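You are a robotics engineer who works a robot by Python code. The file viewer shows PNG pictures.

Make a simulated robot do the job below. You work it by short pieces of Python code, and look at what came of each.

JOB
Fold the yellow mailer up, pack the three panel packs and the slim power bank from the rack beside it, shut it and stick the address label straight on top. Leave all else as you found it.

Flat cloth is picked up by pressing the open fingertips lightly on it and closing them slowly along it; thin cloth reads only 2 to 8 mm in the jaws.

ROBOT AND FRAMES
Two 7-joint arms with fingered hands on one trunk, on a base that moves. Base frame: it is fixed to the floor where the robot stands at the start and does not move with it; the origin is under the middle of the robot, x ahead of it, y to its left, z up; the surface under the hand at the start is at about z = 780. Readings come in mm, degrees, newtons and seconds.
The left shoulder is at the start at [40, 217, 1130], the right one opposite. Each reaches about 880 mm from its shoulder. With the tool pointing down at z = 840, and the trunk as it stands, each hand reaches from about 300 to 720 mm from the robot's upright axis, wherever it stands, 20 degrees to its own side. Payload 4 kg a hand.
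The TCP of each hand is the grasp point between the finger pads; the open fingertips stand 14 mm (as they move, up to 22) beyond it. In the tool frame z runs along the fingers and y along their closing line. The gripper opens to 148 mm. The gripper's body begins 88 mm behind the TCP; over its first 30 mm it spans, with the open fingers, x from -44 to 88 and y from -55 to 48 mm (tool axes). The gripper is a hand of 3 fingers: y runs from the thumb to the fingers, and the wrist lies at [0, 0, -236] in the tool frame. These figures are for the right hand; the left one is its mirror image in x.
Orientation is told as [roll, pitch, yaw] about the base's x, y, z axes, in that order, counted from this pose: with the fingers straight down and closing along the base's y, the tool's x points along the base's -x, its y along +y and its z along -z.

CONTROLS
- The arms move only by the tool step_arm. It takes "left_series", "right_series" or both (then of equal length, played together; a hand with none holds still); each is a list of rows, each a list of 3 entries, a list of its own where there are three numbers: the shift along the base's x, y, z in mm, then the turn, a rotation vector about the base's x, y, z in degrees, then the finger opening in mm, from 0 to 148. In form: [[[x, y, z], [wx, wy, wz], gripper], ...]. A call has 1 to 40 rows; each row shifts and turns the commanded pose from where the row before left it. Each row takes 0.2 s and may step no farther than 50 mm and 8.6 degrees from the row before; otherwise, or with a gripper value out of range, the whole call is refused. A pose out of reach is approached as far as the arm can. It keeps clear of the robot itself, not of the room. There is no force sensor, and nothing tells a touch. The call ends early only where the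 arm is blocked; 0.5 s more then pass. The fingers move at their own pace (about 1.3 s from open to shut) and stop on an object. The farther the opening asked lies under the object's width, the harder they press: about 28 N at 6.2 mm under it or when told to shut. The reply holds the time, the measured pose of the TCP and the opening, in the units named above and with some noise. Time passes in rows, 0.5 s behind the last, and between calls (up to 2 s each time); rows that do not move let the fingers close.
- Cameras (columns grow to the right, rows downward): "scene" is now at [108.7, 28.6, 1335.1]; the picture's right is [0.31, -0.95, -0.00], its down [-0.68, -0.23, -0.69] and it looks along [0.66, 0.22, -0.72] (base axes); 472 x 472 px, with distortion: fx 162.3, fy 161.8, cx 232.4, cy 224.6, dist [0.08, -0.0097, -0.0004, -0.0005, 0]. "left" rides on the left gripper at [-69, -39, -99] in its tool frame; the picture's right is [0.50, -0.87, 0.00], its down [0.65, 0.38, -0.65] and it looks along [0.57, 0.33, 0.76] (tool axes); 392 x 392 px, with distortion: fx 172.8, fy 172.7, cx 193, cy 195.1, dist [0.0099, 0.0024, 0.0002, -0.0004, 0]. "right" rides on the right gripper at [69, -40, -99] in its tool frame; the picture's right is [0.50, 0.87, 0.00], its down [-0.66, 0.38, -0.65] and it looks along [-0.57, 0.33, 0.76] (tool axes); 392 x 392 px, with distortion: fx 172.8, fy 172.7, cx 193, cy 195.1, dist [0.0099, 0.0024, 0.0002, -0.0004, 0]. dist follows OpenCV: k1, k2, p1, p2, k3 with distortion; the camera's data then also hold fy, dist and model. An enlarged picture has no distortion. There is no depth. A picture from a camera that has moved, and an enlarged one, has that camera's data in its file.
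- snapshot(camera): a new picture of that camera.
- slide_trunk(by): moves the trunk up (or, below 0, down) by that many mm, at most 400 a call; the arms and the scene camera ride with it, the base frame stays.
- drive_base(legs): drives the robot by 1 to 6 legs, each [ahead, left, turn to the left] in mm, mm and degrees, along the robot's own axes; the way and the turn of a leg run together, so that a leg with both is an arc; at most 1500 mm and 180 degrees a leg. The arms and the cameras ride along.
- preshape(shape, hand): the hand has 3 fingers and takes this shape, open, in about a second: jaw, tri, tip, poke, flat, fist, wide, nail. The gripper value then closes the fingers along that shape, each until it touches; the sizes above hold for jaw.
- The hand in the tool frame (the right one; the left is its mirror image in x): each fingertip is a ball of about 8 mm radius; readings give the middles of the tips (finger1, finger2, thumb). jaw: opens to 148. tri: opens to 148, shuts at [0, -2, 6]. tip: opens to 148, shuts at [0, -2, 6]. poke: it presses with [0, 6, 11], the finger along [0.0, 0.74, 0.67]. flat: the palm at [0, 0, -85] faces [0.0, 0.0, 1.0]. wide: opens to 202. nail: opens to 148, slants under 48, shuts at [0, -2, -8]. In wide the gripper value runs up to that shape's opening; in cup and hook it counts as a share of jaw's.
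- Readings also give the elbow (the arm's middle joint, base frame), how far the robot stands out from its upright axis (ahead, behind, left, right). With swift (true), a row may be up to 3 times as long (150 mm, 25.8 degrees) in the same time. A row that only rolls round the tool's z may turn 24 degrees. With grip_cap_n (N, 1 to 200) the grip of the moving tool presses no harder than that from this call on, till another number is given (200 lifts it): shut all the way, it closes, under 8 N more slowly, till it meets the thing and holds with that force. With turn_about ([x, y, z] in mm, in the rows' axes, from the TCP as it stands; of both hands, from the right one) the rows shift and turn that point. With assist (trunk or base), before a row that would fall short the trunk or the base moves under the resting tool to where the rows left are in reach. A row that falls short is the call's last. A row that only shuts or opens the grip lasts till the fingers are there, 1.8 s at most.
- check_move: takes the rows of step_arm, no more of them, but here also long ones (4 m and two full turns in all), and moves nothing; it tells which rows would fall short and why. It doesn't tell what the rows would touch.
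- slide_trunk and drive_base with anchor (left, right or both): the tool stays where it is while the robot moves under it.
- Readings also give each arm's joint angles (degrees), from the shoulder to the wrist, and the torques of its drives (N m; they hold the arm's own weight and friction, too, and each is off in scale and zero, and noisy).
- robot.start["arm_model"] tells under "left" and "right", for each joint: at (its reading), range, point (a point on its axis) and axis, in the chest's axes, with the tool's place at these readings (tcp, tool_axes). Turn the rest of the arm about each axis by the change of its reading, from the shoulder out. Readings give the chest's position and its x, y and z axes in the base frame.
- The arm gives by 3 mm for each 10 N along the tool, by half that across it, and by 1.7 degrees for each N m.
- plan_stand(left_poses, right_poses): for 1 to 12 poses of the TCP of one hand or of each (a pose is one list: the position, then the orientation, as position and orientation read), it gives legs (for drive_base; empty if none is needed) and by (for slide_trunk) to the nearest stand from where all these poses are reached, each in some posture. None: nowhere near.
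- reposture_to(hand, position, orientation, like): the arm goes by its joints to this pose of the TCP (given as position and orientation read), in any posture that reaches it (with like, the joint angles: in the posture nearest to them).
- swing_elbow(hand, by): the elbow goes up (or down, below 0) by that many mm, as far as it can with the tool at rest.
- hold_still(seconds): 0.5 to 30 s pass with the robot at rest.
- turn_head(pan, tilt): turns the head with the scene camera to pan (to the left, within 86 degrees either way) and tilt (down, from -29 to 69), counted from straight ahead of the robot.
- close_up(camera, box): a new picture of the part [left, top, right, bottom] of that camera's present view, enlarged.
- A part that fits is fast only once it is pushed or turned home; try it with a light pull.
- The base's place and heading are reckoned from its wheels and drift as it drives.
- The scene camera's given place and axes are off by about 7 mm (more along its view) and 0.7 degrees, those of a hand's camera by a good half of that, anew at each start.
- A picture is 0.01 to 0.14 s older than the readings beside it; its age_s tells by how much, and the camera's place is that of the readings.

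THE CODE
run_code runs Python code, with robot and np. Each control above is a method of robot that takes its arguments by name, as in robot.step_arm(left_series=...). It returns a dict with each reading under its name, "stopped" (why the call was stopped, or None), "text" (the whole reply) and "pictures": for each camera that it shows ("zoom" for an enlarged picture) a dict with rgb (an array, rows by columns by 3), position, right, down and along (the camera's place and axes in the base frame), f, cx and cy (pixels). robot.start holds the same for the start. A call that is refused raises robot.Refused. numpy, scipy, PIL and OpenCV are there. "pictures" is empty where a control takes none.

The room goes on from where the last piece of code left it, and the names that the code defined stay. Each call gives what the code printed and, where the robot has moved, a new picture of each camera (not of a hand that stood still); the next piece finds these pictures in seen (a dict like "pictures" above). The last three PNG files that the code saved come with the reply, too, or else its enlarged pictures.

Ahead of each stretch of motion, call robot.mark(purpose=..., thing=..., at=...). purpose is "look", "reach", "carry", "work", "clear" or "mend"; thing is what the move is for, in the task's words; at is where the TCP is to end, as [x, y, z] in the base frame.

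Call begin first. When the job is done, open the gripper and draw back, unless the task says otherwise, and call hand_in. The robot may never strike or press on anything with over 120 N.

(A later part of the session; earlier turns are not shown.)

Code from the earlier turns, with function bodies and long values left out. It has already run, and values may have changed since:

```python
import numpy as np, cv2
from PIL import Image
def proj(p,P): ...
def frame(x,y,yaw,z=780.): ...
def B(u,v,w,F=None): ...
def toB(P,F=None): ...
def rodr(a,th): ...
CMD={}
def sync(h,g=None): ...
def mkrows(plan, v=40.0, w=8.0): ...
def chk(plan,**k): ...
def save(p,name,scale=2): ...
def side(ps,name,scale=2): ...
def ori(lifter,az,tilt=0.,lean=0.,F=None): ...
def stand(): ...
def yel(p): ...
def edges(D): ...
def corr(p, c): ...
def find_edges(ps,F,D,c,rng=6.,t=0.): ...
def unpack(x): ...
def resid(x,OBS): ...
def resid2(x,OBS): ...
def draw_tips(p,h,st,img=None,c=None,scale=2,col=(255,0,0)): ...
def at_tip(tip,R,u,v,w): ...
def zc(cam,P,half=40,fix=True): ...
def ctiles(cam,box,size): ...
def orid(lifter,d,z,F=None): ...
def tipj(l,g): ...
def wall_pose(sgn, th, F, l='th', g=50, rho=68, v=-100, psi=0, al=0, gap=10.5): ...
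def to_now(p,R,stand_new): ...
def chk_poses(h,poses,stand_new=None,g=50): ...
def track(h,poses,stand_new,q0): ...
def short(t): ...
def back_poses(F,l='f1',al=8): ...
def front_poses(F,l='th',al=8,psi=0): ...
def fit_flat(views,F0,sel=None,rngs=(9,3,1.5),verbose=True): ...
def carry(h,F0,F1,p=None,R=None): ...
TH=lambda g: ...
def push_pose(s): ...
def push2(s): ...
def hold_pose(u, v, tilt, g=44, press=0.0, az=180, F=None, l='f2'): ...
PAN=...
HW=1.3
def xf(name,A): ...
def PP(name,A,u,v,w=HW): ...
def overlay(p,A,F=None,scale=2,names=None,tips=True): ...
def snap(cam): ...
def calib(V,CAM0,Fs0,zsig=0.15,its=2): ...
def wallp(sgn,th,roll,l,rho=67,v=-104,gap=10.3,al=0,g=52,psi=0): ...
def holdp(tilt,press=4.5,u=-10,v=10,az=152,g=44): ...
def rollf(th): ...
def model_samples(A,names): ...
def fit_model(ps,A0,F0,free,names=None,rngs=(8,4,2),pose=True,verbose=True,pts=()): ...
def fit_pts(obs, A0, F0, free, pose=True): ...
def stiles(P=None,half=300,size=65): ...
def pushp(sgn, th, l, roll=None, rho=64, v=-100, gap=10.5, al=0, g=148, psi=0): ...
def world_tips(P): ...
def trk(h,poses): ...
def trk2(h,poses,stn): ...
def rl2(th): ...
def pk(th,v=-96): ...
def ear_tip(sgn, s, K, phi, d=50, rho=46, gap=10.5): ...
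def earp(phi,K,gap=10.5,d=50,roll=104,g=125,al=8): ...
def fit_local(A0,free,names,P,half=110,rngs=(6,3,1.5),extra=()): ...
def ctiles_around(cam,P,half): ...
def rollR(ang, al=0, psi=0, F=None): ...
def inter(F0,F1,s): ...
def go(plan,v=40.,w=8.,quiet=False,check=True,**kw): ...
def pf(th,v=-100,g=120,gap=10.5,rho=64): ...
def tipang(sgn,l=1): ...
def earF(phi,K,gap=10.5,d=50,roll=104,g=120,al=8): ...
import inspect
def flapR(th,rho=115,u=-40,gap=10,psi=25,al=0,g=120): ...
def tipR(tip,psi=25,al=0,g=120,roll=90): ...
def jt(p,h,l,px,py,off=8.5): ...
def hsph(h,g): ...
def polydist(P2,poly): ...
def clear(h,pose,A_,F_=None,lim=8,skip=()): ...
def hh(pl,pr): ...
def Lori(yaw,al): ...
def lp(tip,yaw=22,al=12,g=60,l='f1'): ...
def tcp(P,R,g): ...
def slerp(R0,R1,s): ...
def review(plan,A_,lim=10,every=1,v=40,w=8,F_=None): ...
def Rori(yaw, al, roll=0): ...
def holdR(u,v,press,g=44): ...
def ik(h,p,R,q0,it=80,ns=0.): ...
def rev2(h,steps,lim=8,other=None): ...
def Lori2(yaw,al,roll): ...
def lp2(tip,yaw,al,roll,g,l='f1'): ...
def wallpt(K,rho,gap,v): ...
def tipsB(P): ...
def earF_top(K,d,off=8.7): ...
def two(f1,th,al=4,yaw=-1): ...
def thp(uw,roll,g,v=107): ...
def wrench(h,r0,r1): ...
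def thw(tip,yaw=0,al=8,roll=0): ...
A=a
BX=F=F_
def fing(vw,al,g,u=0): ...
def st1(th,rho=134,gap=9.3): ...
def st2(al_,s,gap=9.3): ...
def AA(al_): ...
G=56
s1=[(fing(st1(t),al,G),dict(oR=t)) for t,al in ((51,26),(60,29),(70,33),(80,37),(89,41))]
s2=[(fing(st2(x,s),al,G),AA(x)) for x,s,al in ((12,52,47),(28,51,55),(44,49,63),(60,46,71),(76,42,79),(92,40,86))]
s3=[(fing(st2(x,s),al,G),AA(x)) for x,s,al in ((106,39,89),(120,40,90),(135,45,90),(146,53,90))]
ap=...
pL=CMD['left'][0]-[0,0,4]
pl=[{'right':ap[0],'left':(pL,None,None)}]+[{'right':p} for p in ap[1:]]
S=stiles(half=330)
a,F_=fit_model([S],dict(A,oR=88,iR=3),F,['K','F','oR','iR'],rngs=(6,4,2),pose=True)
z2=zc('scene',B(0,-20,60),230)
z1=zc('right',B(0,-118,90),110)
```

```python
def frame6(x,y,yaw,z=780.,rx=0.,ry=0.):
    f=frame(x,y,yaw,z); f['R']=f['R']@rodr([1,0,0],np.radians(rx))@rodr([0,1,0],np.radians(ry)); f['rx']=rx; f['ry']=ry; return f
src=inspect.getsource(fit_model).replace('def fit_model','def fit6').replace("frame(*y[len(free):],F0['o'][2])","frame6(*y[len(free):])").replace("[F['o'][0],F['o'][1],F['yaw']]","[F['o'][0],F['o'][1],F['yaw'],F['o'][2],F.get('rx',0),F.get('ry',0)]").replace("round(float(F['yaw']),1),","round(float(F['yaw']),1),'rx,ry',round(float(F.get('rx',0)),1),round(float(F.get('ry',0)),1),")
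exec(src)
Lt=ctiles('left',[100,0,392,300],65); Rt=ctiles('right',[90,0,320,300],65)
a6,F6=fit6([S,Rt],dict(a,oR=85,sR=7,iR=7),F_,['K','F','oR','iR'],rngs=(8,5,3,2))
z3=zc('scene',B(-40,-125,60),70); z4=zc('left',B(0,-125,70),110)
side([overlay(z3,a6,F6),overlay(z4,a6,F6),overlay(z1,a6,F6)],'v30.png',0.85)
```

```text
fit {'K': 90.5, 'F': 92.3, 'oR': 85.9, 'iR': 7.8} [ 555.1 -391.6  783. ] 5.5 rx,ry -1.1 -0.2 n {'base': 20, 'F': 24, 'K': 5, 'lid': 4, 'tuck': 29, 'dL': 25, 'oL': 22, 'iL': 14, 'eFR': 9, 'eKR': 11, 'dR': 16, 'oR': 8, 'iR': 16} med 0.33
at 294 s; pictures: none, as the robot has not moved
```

View /workdir/runs/start0/v30.png

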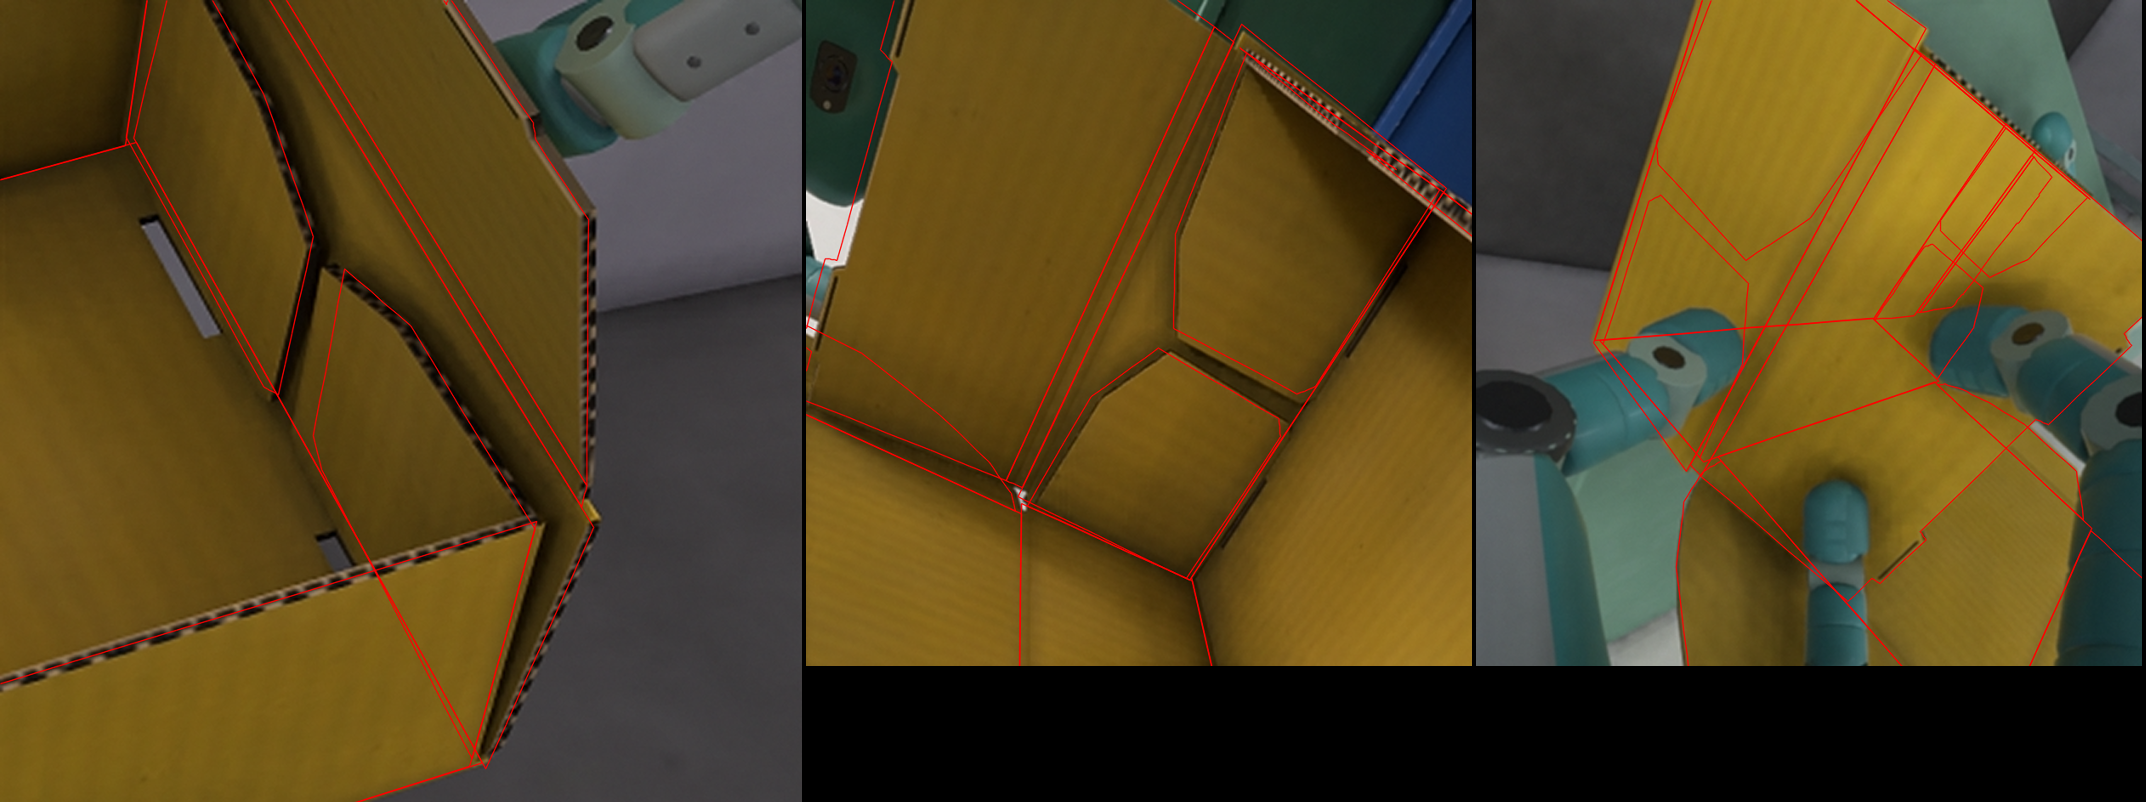

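```python
BX=F=frame(555.8,-391.8,5.8)
s2=[(fing(st2(x,s),al,G),AA(x)) for x,s,al in ((10,50,47),(22,49,53),(36,47,60),(50,45,67),(64,43,74),(78,41,80))]
robot.mark(purpose='work',thing='right side wall of the mailer',at=s2[-1][0][0].tolist())
r=go([{'right':s[0]} for s in s2])
S=stiles(half=330); Rt=ctiles('right',[60,0,340,300],65)
a6,F6=fit6([S,Rt],dict(a6,oR=89,sR=39,iR=39),frame6(555.8,-391.8,5.8),['K','F','oR','iR','sR'],rngs=(8,5,3,2))
z2=zc('scene',B(0,-60,60),170); z3=zc('scene',B(-50,-110,70),60); z1=zc('right',B(-20,-110,80),90)
side([overlay(z2,a6,F6),overlay(z3,a6,F6),overlay(z1,a6,F6)],'v31.png',0.85)
```

```text
t 296.2 stopped: None | base [103.4, -272.4, -0.3] chest z 1131.4
  left box [ 0.8 93.1 82.9] err [-0.5  0.5 -0.4] rot err [-0.2  0.3  0.4] gap 167.2 wide q [ 49.  43. -78. 106. -41.  24. 143.]
     tips(box) [[2.1, 75.8, 154.1], [86.1, 103.7, 37.6], [-83.8, 102.5, 36.4]]
  right box [ -1.6 -96.1 104. ] err [-1.6  1.1  1.7] rot err [-0.  -0.2  0. ] gap 55.7 jaw q [  80.   49.  -79.  111. -123.  106.  111.]
     tips(box) [[-32.9, -76.9, 101.6], [29.4, -75.1, 102.4], [-1.5, -131.0, 91.9]]
fit {'K': 89.9, 'F': 91.9, 'oR': 89.0, 'iR': 16.5, 'sR': 62.5} [ 554.3 -391.8  781.6] 5.5 rx,ry -0.2 -0.0 n {'base': 18, 'F': 26, 'K': 5, 'lid': 1, 'tuck': 29, 'eFL': 3, 'eKL': 1, 'dL': 17, 'oL': 17, 'sL': 1, 'iL': 18, 'eFR': 2, 'eKR': 1, 'dR': 8, 'oR': 18, 'sR': 1, 'iR': 26} med 0.34
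at 296 s; pictures: scene, right, left
```

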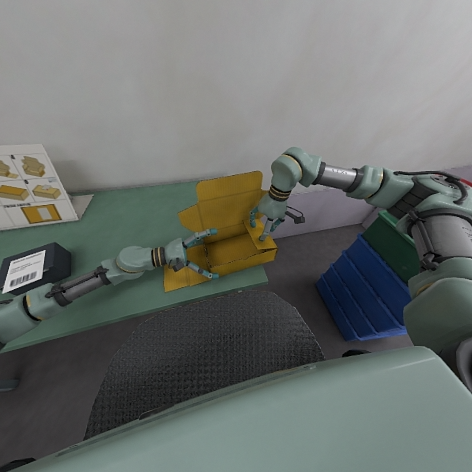

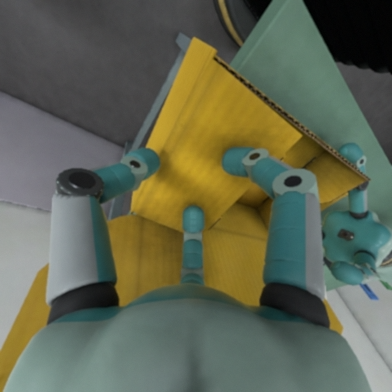

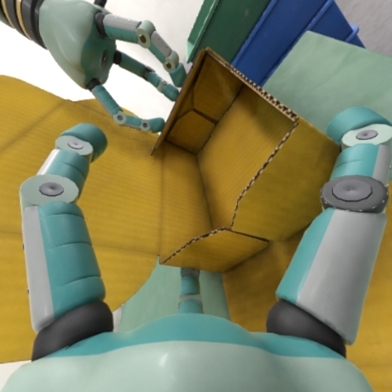

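View /workdir/runs/start0/v31.png

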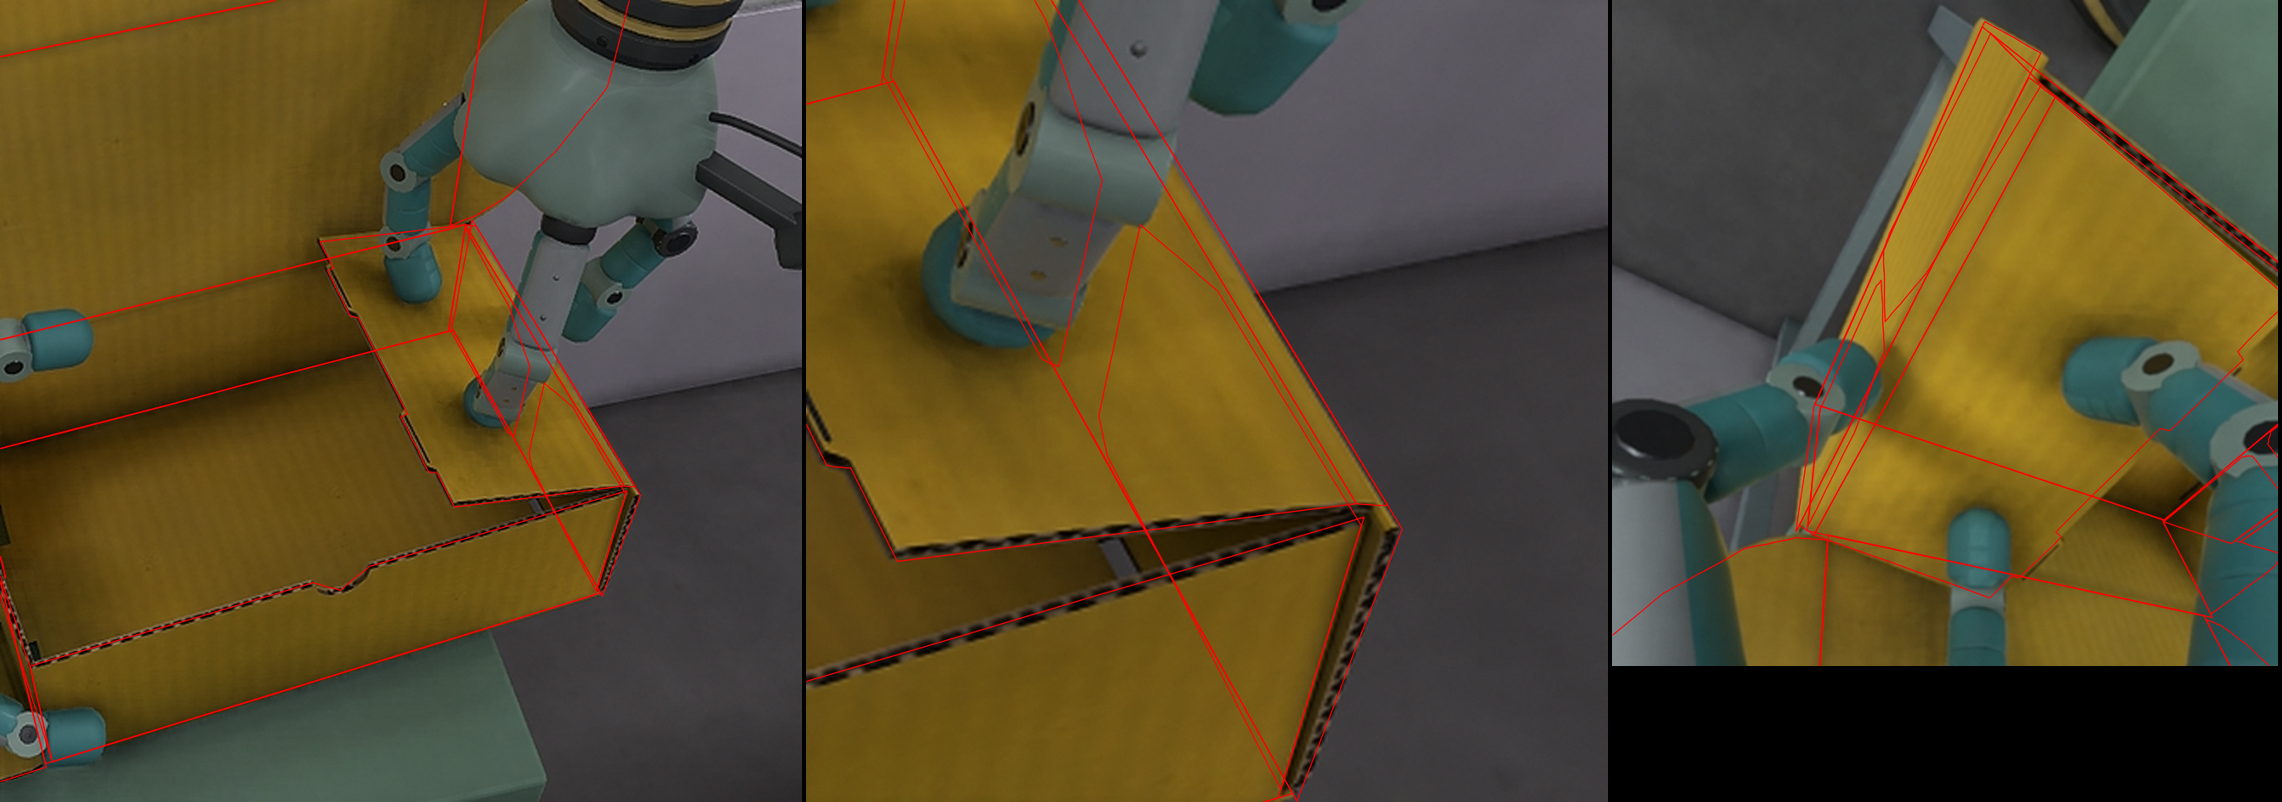

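```python
z1=zc('right',B(-75,-100,80),22); z3=zc('left',B(-75,-100,78),40); z4=zc('right',B(75,-100,80),35)
side([overlay(z1,a6,F6),z3['rgb'].repeat(2,0).repeat(2,1),overlay(z4,a6,F6)],'v32.png',0.9)
print(toB(z1['position']),toB(z3['position']))
```

```text
[ -76.2 -154.2  202.7] [-76.5 185.8 136.1]
at 296 s; pictures: none, as the robot has not moved
```

View /workdir/runs/start0/v32.png

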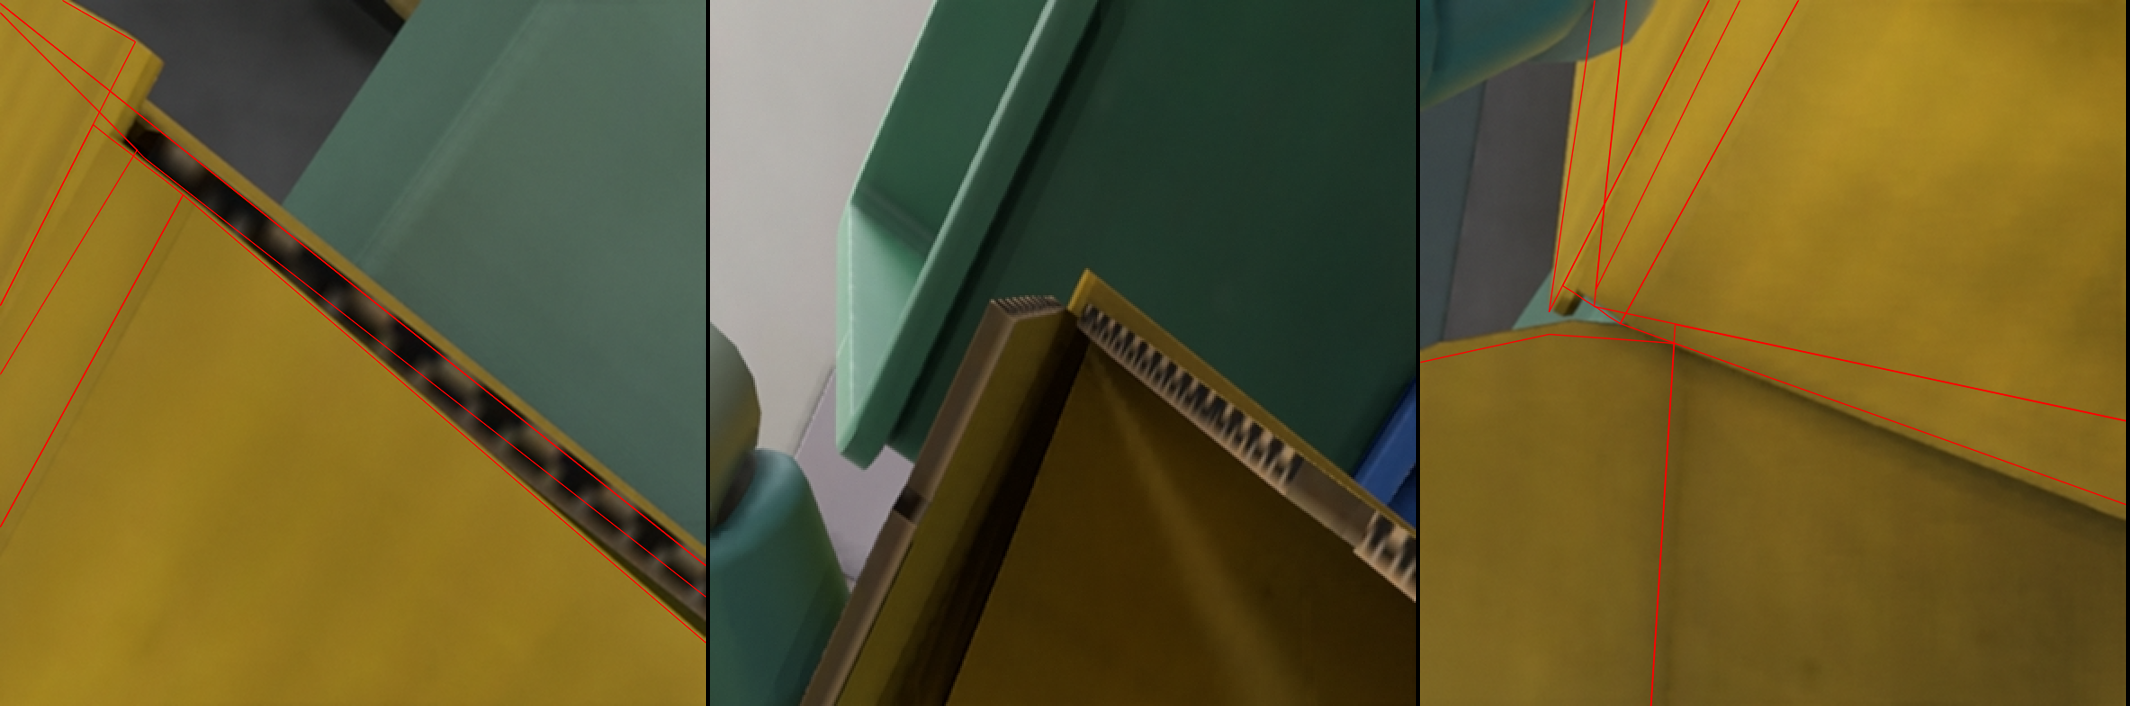

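```python
BX=F=frame(554.6,-391.8,5.6)
s3=[fing(vw,al,G,u=1) for vw,al in (((-77,90),86),((-77,78),89),((-77,66),90),((-77,54),90),((-77.5,42),90))]
robot.mark(purpose='work',thing='right side wall of the mailer',at=s3[-1][0].tolist())
r=go([{'right':p} for p in s3])
S=stiles(half=330); Lt=ctiles('left',[130,30,320,230],65)
a6,F6=fit6([S],dict(a6,oR=89,sR=90,iR=55),F6,['K','F'],names=[n for n in PAN if n not in('iR','sR')],rngs=(5,3,2))
z2=zc('scene',B(0,-60,60),170); z3=zc('scene',B(-50,-110,60),60); z1=zc('left',B(0,-100,50),110)
side([overlay(z2,a6,F6),overlay(z3,a6,F6),overlay(z1,a6,F6)],'a.png',0.85)
```

```text
t 297.9 stopped: None | base [103.5, -272.4, -0.3] chest z 1131.4
  left box [ 1.9 93.  83.3] err [-0.3  0.5  0. ] rot err [-0.2  0.2  0.4] gap 167.0 wide q [ 49.  43. -78. 106. -41.  24. 143.]
     tips(box) [[2.5, 77.2, 163.4], [87.5, 104.7, 36.8], [-82.5, 101.7, 35.8]]
  right box [  0.9 -93.5  49.5] err [-0.1  2.   1.5] rot err [-0.   0.1  0.3] gap 55.8 jaw q [  79.   44.  -86.  111. -134.  108.  116.]
     tips(box) [[-29.3, -74.8, 43.7], [31.8, -75.4, 42.9], [0.2, -130.6, 43.2]]
fit {'K': 90.0, 'F': 91.0} [ 554.5 -391.8  781.6] 5.6 rx,ry -0.1 0.1 n {'base': 10, 'F': 25, 'K': 5, 'lid': 3, 'tuck': 26, 'eFL': 1, 'dL': 16, 'oL': 16, 'sL': 1, 'iL': 14, 'oR': 9} med 0.21
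at 298 s; pictures: scene, right
```

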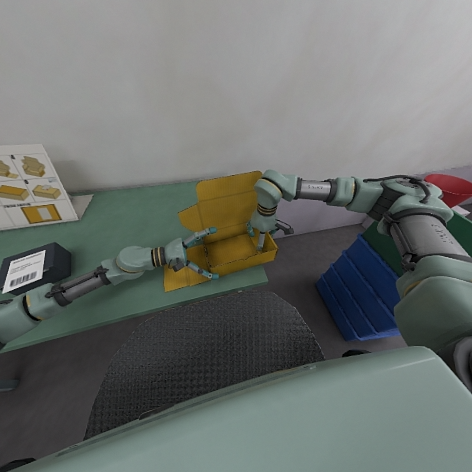

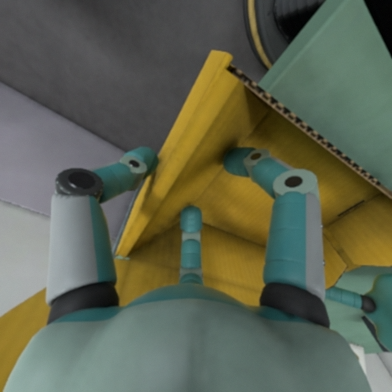

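View /workdir/runs/start0/a.png

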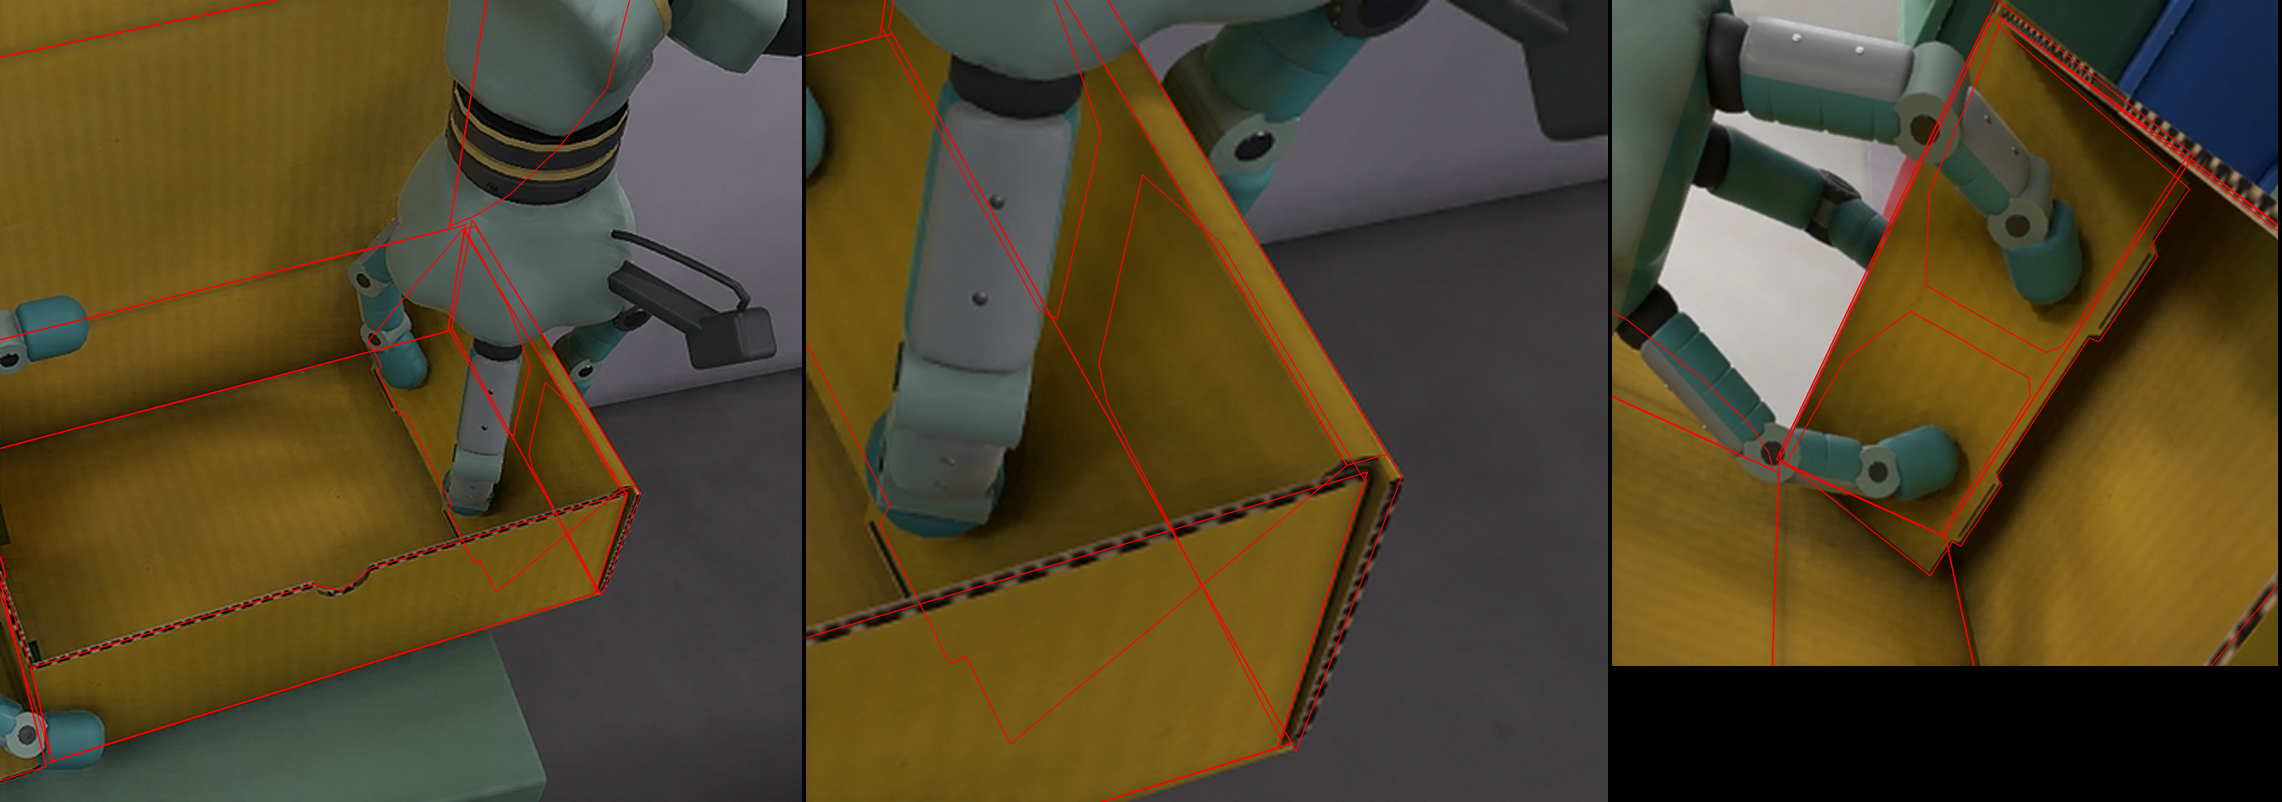

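```python
def side3(ims,name,W=1950):
    H=min(i.shape[0] for i in ims); ims=[cv2.resize(i,None,fx=H/i.shape[0],fy=H/i.shape[0],interpolation=cv2.INTER_AREA) for i in ims]
    im=np.hstack([np.pad(i,((0,0),(0,4),(0,0))) for i in ims]); s=min(1,W/im.shape[1]); Image.fromarray(cv2.resize(im,None,fx=s,fy=s,interpolation=cv2.INTER_AREA)).save(name)
def up2(p,s=2): return cv2.resize(p['rgb'],None,fx=s,fy=s,interpolation=cv2.INTER_CUBIC)
def tcpR(v,w,g,u=1): return (B(u,v,w),Rori(0,90,30),float(g))
pl=[{'right':tcpR(-101,41,46)},{'right':tcpR(-106,35,35)},{'right':tcpR(-111,32,25)},{'right':tcpR(-114.5,30,14)},{'right':tcpR(-115,30,0),'n':3}]
robot.mark(purpose='work',thing='right side wall of the mailer (tabs into slots)',at=pl[-1]['right'][0].tolist())
r=go(pl,grip_cap_n=14)
S=stiles(half=330)
a6,F6=fit6([S],dict(a6,oR=90,sR=90,iR=90),F6,['K','F'],names=[n for n in PAN if n not in('iR','sR')],rngs=(5,3,2))
z2=zc('scene',B(0,-90,40),110); z3=zc('right',B(-30,-105,20),60); z1=zc('left',B(0,-110,30),100)
side3([overlay(z2,a6,F6),up2(z3),up2(z1)],'a.png')
```

```text
t 300.2 stopped: None | base [103.5, -272.4, -0.3] chest z 1131.4
  left box [ 1.6 93.1 82.9] err [-0.6  0.7 -0.4] rot err [-0.1  0.   0.3] gap 168.6 wide q [ 49.  43. -78. 106. -41.  24. 143.]
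     tips(box) [[1.3, 76.7, 162.5], [86.9, 105.2, 37.9], [-82.7, 102.0, 35.1]]
  right box [   1.7 -113.5   33.6] err [0.7 1.5 3.6] rot err [-0.3  0.1  0.2] gap 24.3 jaw q [  77.   46.  -87.  110. -134.  106.  114.]
     tips(box) [[-3.9, -109.0, 34.0], [8.0, -109.2, 33.9], [2.5, -129.6, 31.7]]
fit {'K': 89.7, 'F': 91.3} [ 555.1 -391.1  780.5] 5.7 rx,ry 0.0 -0.1 n {'base': 9, 'F': 26, 'K': 4, 'lid': 2, 'tuck': 29, 'eFL': 1, 'dL': 17, 'oL': 16, 'sL': 1, 'iL': 14, 'oR': 2} med 0.2
at 300 s; pictures: scene, right, a.png
```

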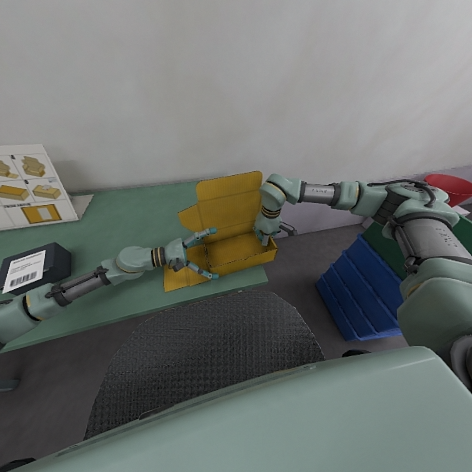

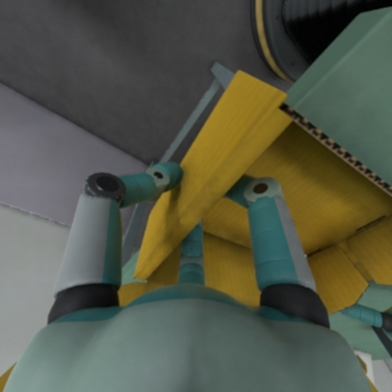

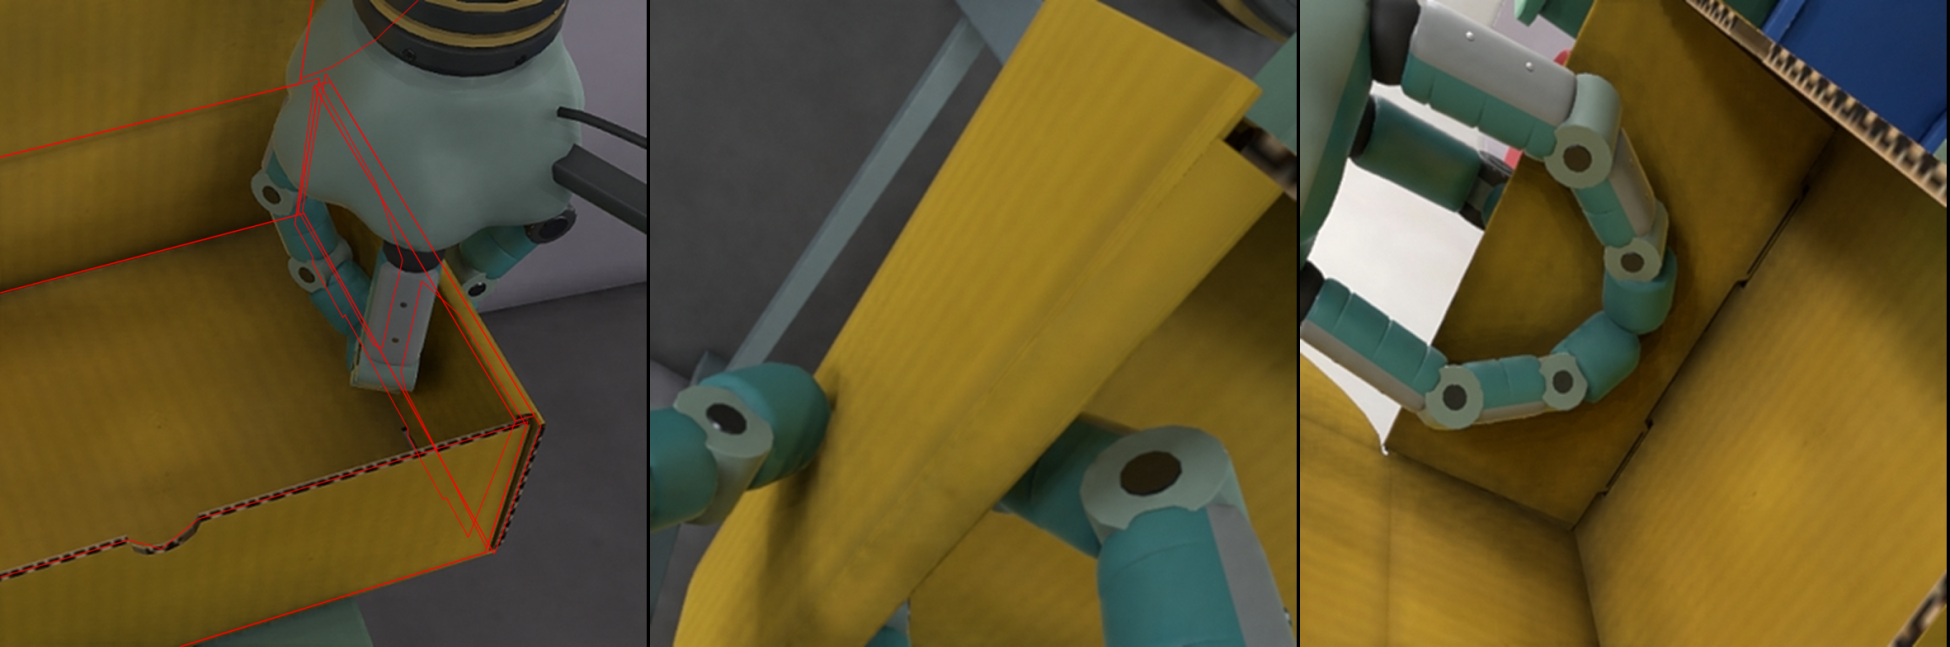

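```python
z1=zc('left',B(0,-114,10),80); z3=zc('left',B(-40,-114,3),28); z4=zc('scene',B(-35,-112,5),30)
def mark_slots(p,img,Fq,s=-1):
    for u0,u1 in ((25,56),(-56,-25)):
        X=np.array([B(u,s*v,2.6,Fq) for u,v in ((u0,112),(u1,112),(u1,116.5),(u0,116.5))]); uv,_=proj(p,X)
        cv2.polylines(img,[np.round((uv+.5)*2-.5).astype(np.int32)],True,(0,255,255),1)
    return img
side3([mark_slots(z1,overlay(z1,a6,F6),F6),up2(z3),mark_slots(z4,up2(z4),F6)],'a.png')
```

```text
at 300 s; pictures: a.png
```

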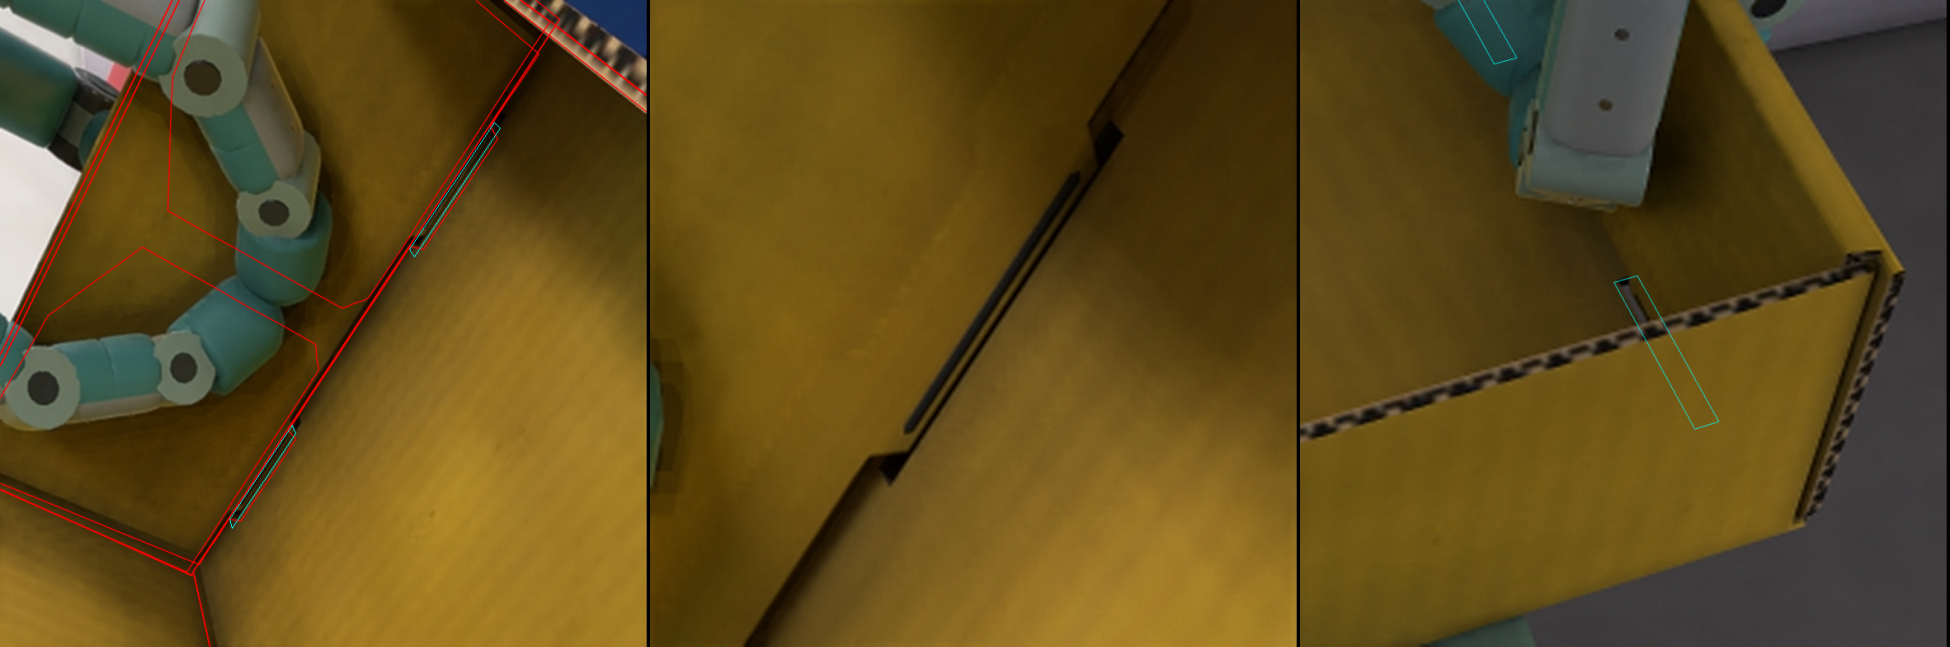

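```python
A=dict(a6); F0=frame(555.0,-391.3,5.65); F1=frame(487,-272,6.0); BX=F0
pl0,Rl0,gl=CMD['left']; pr0,Rr0,gr=CMD['right']; pr0=pr0+[0,0,2.5]
def both(Fk,dz):
    a_,b_=carry('left',F0,Fk,pl0,Rl0); c_,d_=carry('right',F0,Fk,pr0,Rr0)
    return {'left':(a_+[0,0,dz],b_,None),'right':(c_+[0,0,dz],d_,None)}
pl=[both(inter(F0,F1,s),dz) for s,dz in ((0.0,3),(0.08,5),(0.25,6),(0.5,6),(0.75,6),(0.92,5),(1.0,3),(1.0,0))]
chk(pl)
robot.mark(purpose='carry',thing='mailer',at=pl[-1]['right'][0].tolist())
BX=F1
r=go(pl)
S=stiles(half=330)
a6,F6=fit6([S],A,frame6(487,-272,6.0),['K','F'],names=[n for n in PAN if n not in('iR','sR')],rngs=(8,5,3,2))
z2=zc('scene',B(0,50,40),280); z1=zc('left',B(0,-114,10),80)
side3([overlay(z2,a6,F6),up2(z1)],'a.png')
```

```text
8 rows: every row is in reach
left fingertips at the last pose, as now bent (base frame): [[480.0, -195.0, 943.0], [562.0, -158.0, 819.0], [393.0, -179.0, 816.0]]
right fingertips at the last pose, as now bent (base frame): [[492.0, -382.0, 814.0], [504.0, -381.0, 814.0], [500.0, -401.0, 811.0]]
t 302.5 stopped: None | base [103.5, -272.4, -0.3] chest z 1131.6
  left box [ 3.7 93.4 83.9] err [1.8 1.5 0.6] rot err [-0.1  0.1  0.4] gap 167.4 wide q [ 35.  63. -68. 116. -34.  35. 126.]
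     tips(box) [[4.3, 77.2, 158.7], [88.4, 105.1, 37.1], [-80.7, 102.3, 36.3]]
  right box [   1.7 -114.6   36.1] err [1.3 0.9 3.6] rot err [-0.3  0.2 -0.1] gap 20.1 jaw q [  76.   31.  -88.  121. -140.  112.  136.]
     tips(box) [[-4.1, -110.5, 34.7], [7.1, -109.8, 35.3], [1.6, -129.5, 32.6]]
fit {'K': 90.0, 'F': 91.2} [ 487.6 -271.1  780.7] 5.8 rx,ry 0.2 -0.1 n {'base': 11, 'F': 25, 'lid': 2, 'tuck': 26, 'eFL': 3, 'eKL': 2, 'dL': 17, 'oL': 8, 'iL': 10, 'eFR': 1, 'dR': 3, 'oR': 1} med 0.16
at 302 s; pictures: scene, right, left, a.png
```

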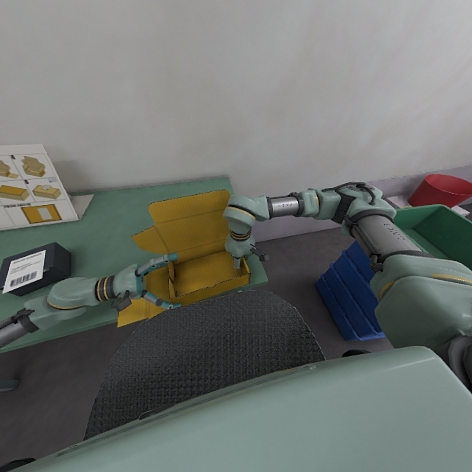

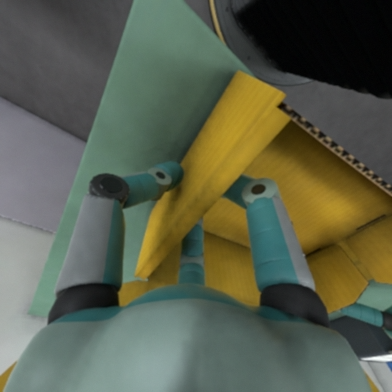

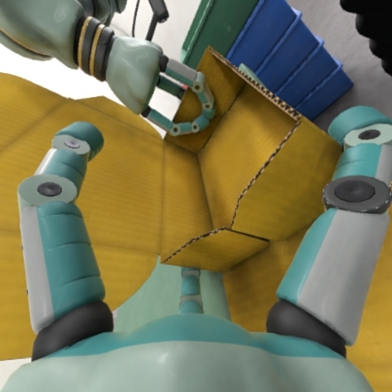

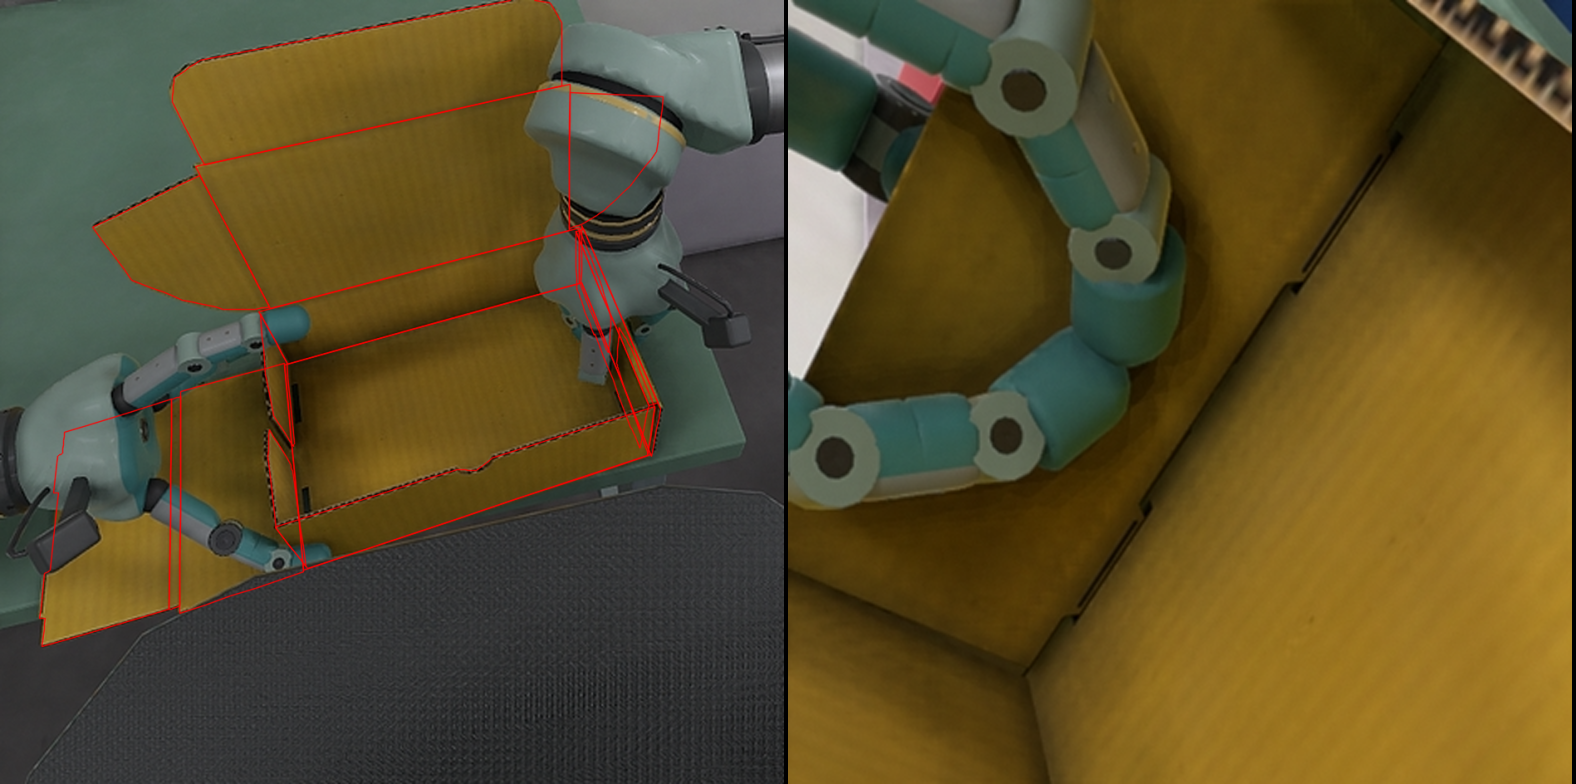

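```python
BX=F=frame(487.6,-271.1,5.8); A=dict(a6,oR=90,sR=90,iR=90)
pl=[{'right':tcpR(-114.5,34,44),'n':2},{'right':tcpR(-114.5,70,44)},{'right':tcpR(-108,100,44)}]
robot.mark(purpose='clear',thing='right side wall of the mailer',at=pl[-1]['right'][0].tolist())
r=go(pl)
z2=zc('scene',B(0,-90,40),110); z1=zc('left',B(0,-114,30),100); z3=zc('right',B(0,-114,40),90)
side3([overlay(z2,A,F),up2(z1),up2(z3)],'a.png')
```

```text
t 304.8 stopped: None | base [103.5, -272.4, -0.3] chest z 1131.3
  left box [ 1.5 92.5 84.5] err [0.6 1.4 1.2] rot err [-0.3 -0.2  0.5] gap 176.5 wide q [ 35.  63. -67. 116. -34.  35. 126.]
     tips(box) [[1.4, 79.4, 170.5], [86.5, 104.6, 38.2], [-82.6, 100.8, 36.3]]
  right box [  -2.1 -109.   101.5] err [-3.1 -1.   1.5] rot err [-0.1  0.2  0.1] gap 45.3 jaw q [  83.   30.  -84.  123. -134.  118.  136.]
     tips(box) [[-27.8, -94.9, 96.0], [23.5, -94.3, 95.2], [-1.5, -139.0, 97.0]]
at 305 s; pictures: scene, right, a.png
```

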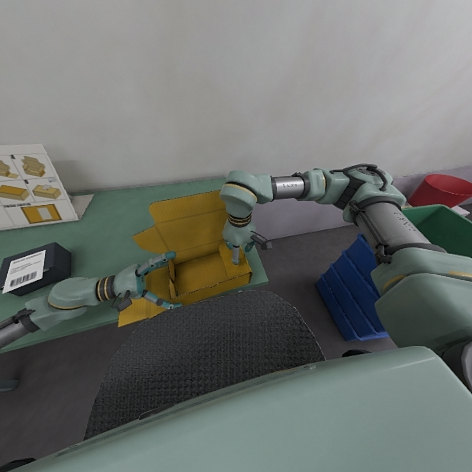

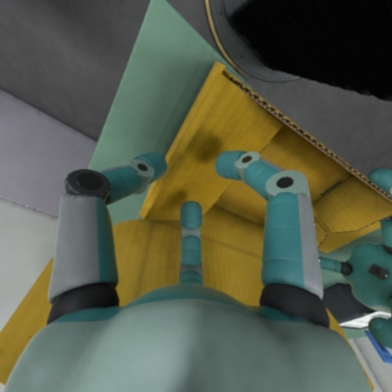

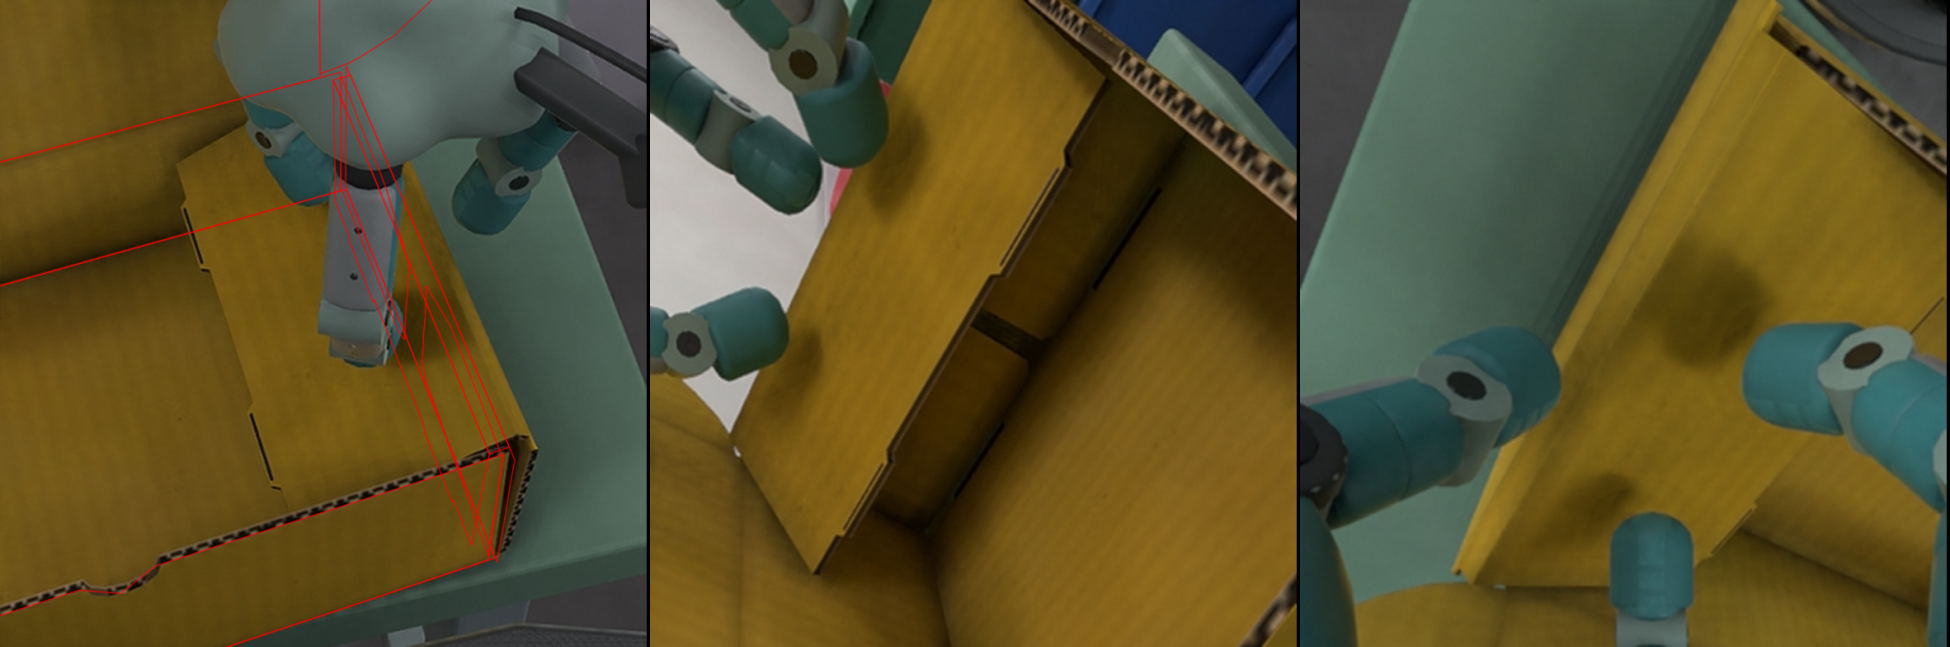

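```python
pl=[{'right':fing(vw,90,G,u=2)} for vw in ((-83,86),(-82,70),(-77.5,58),(-77,46),(-77.5,38))]
pl+=[{'right':tcpR(-101,36,46,2)},{'right':tcpR(-106,31,35,2)},{'right':tcpR(-111,30,25,2)},{'right':tcpR(-114.5,30,14,2),'n':3}]
robot.mark(purpose='mend',thing='right side wall of the mailer (tabs into slots)',at=pl[-1]['right'][0].tolist())
r=go(pl,grip_cap_n=12)
za=zc('left',B(-40,-114,3),28)
r=go([{'right':tcpR(-114.5,26,14,2),'n':2},{'right':tcpR(-114.5,22,14,2),'n':2},{'right':(None,None,None),'n':3}],grip_cap_n=6)
zb=zc('left',B(-40,-114,3),28); z1=zc('left',B(0,-114,30),100)
side3([up2(za),up2(zb),up2(z1)],'a.png')
```

```text
t 307.7 stopped: None | base [103.5, -272.4, -0.3] chest z 1131.3
  left box [ 2.2 92.  84.1] err [1.4 0.9 0.8] rot err [-0.1 -0.3  0.4] gap 168.7 wide q [ 35.  63. -67. 116. -34.  35. 126.]
     tips(box) [[1.8, 77.4, 167.8], [87.3, 104.2, 38.0], [-81.8, 100.5, 35.9]]
  right box [   1.5 -116.    31.8] err [-0.5 -1.5  1.8] rot err [-0.2  0.2  0.1] gap 24.5 jaw q [  75.   31.  -88.  120. -140.  112.  136.]
     tips(box) [[-4.4, -109.8, 30.9], [8.5, -110.9, 30.3], [2.3, -132.0, 28.2]]
t 309.8 stopped: None | base [103.5, -272.4, -0.3] chest z 1131.3
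  left box [ 2.1 91.9 84.3] err [1.2 0.7 1. ] rot err [-0.1 -0.3  0.3] gap 175.7 wide q [ 35.  63. -68. 116. -34.  35. 126.]
     tips(box) [[2.4, 78.5, 170.7], [87.2, 103.8, 38.2], [-82.3, 101.9, 35.5]]
  right box [   0.7 -114.2   25.2] err [-1.3  0.3  3.2] rot err [-0.2  0.1  0.1] gap 22.8 jaw q [  74.   31.  -88.  120. -141.  111.  136.]
     tips(box) [[-5.6, -108.4, 24.6], [8.5, -109.6, 23.8], [1.1, -131.3, 21.7]]
at 310 s; pictures: scene, right, left, a.png
```

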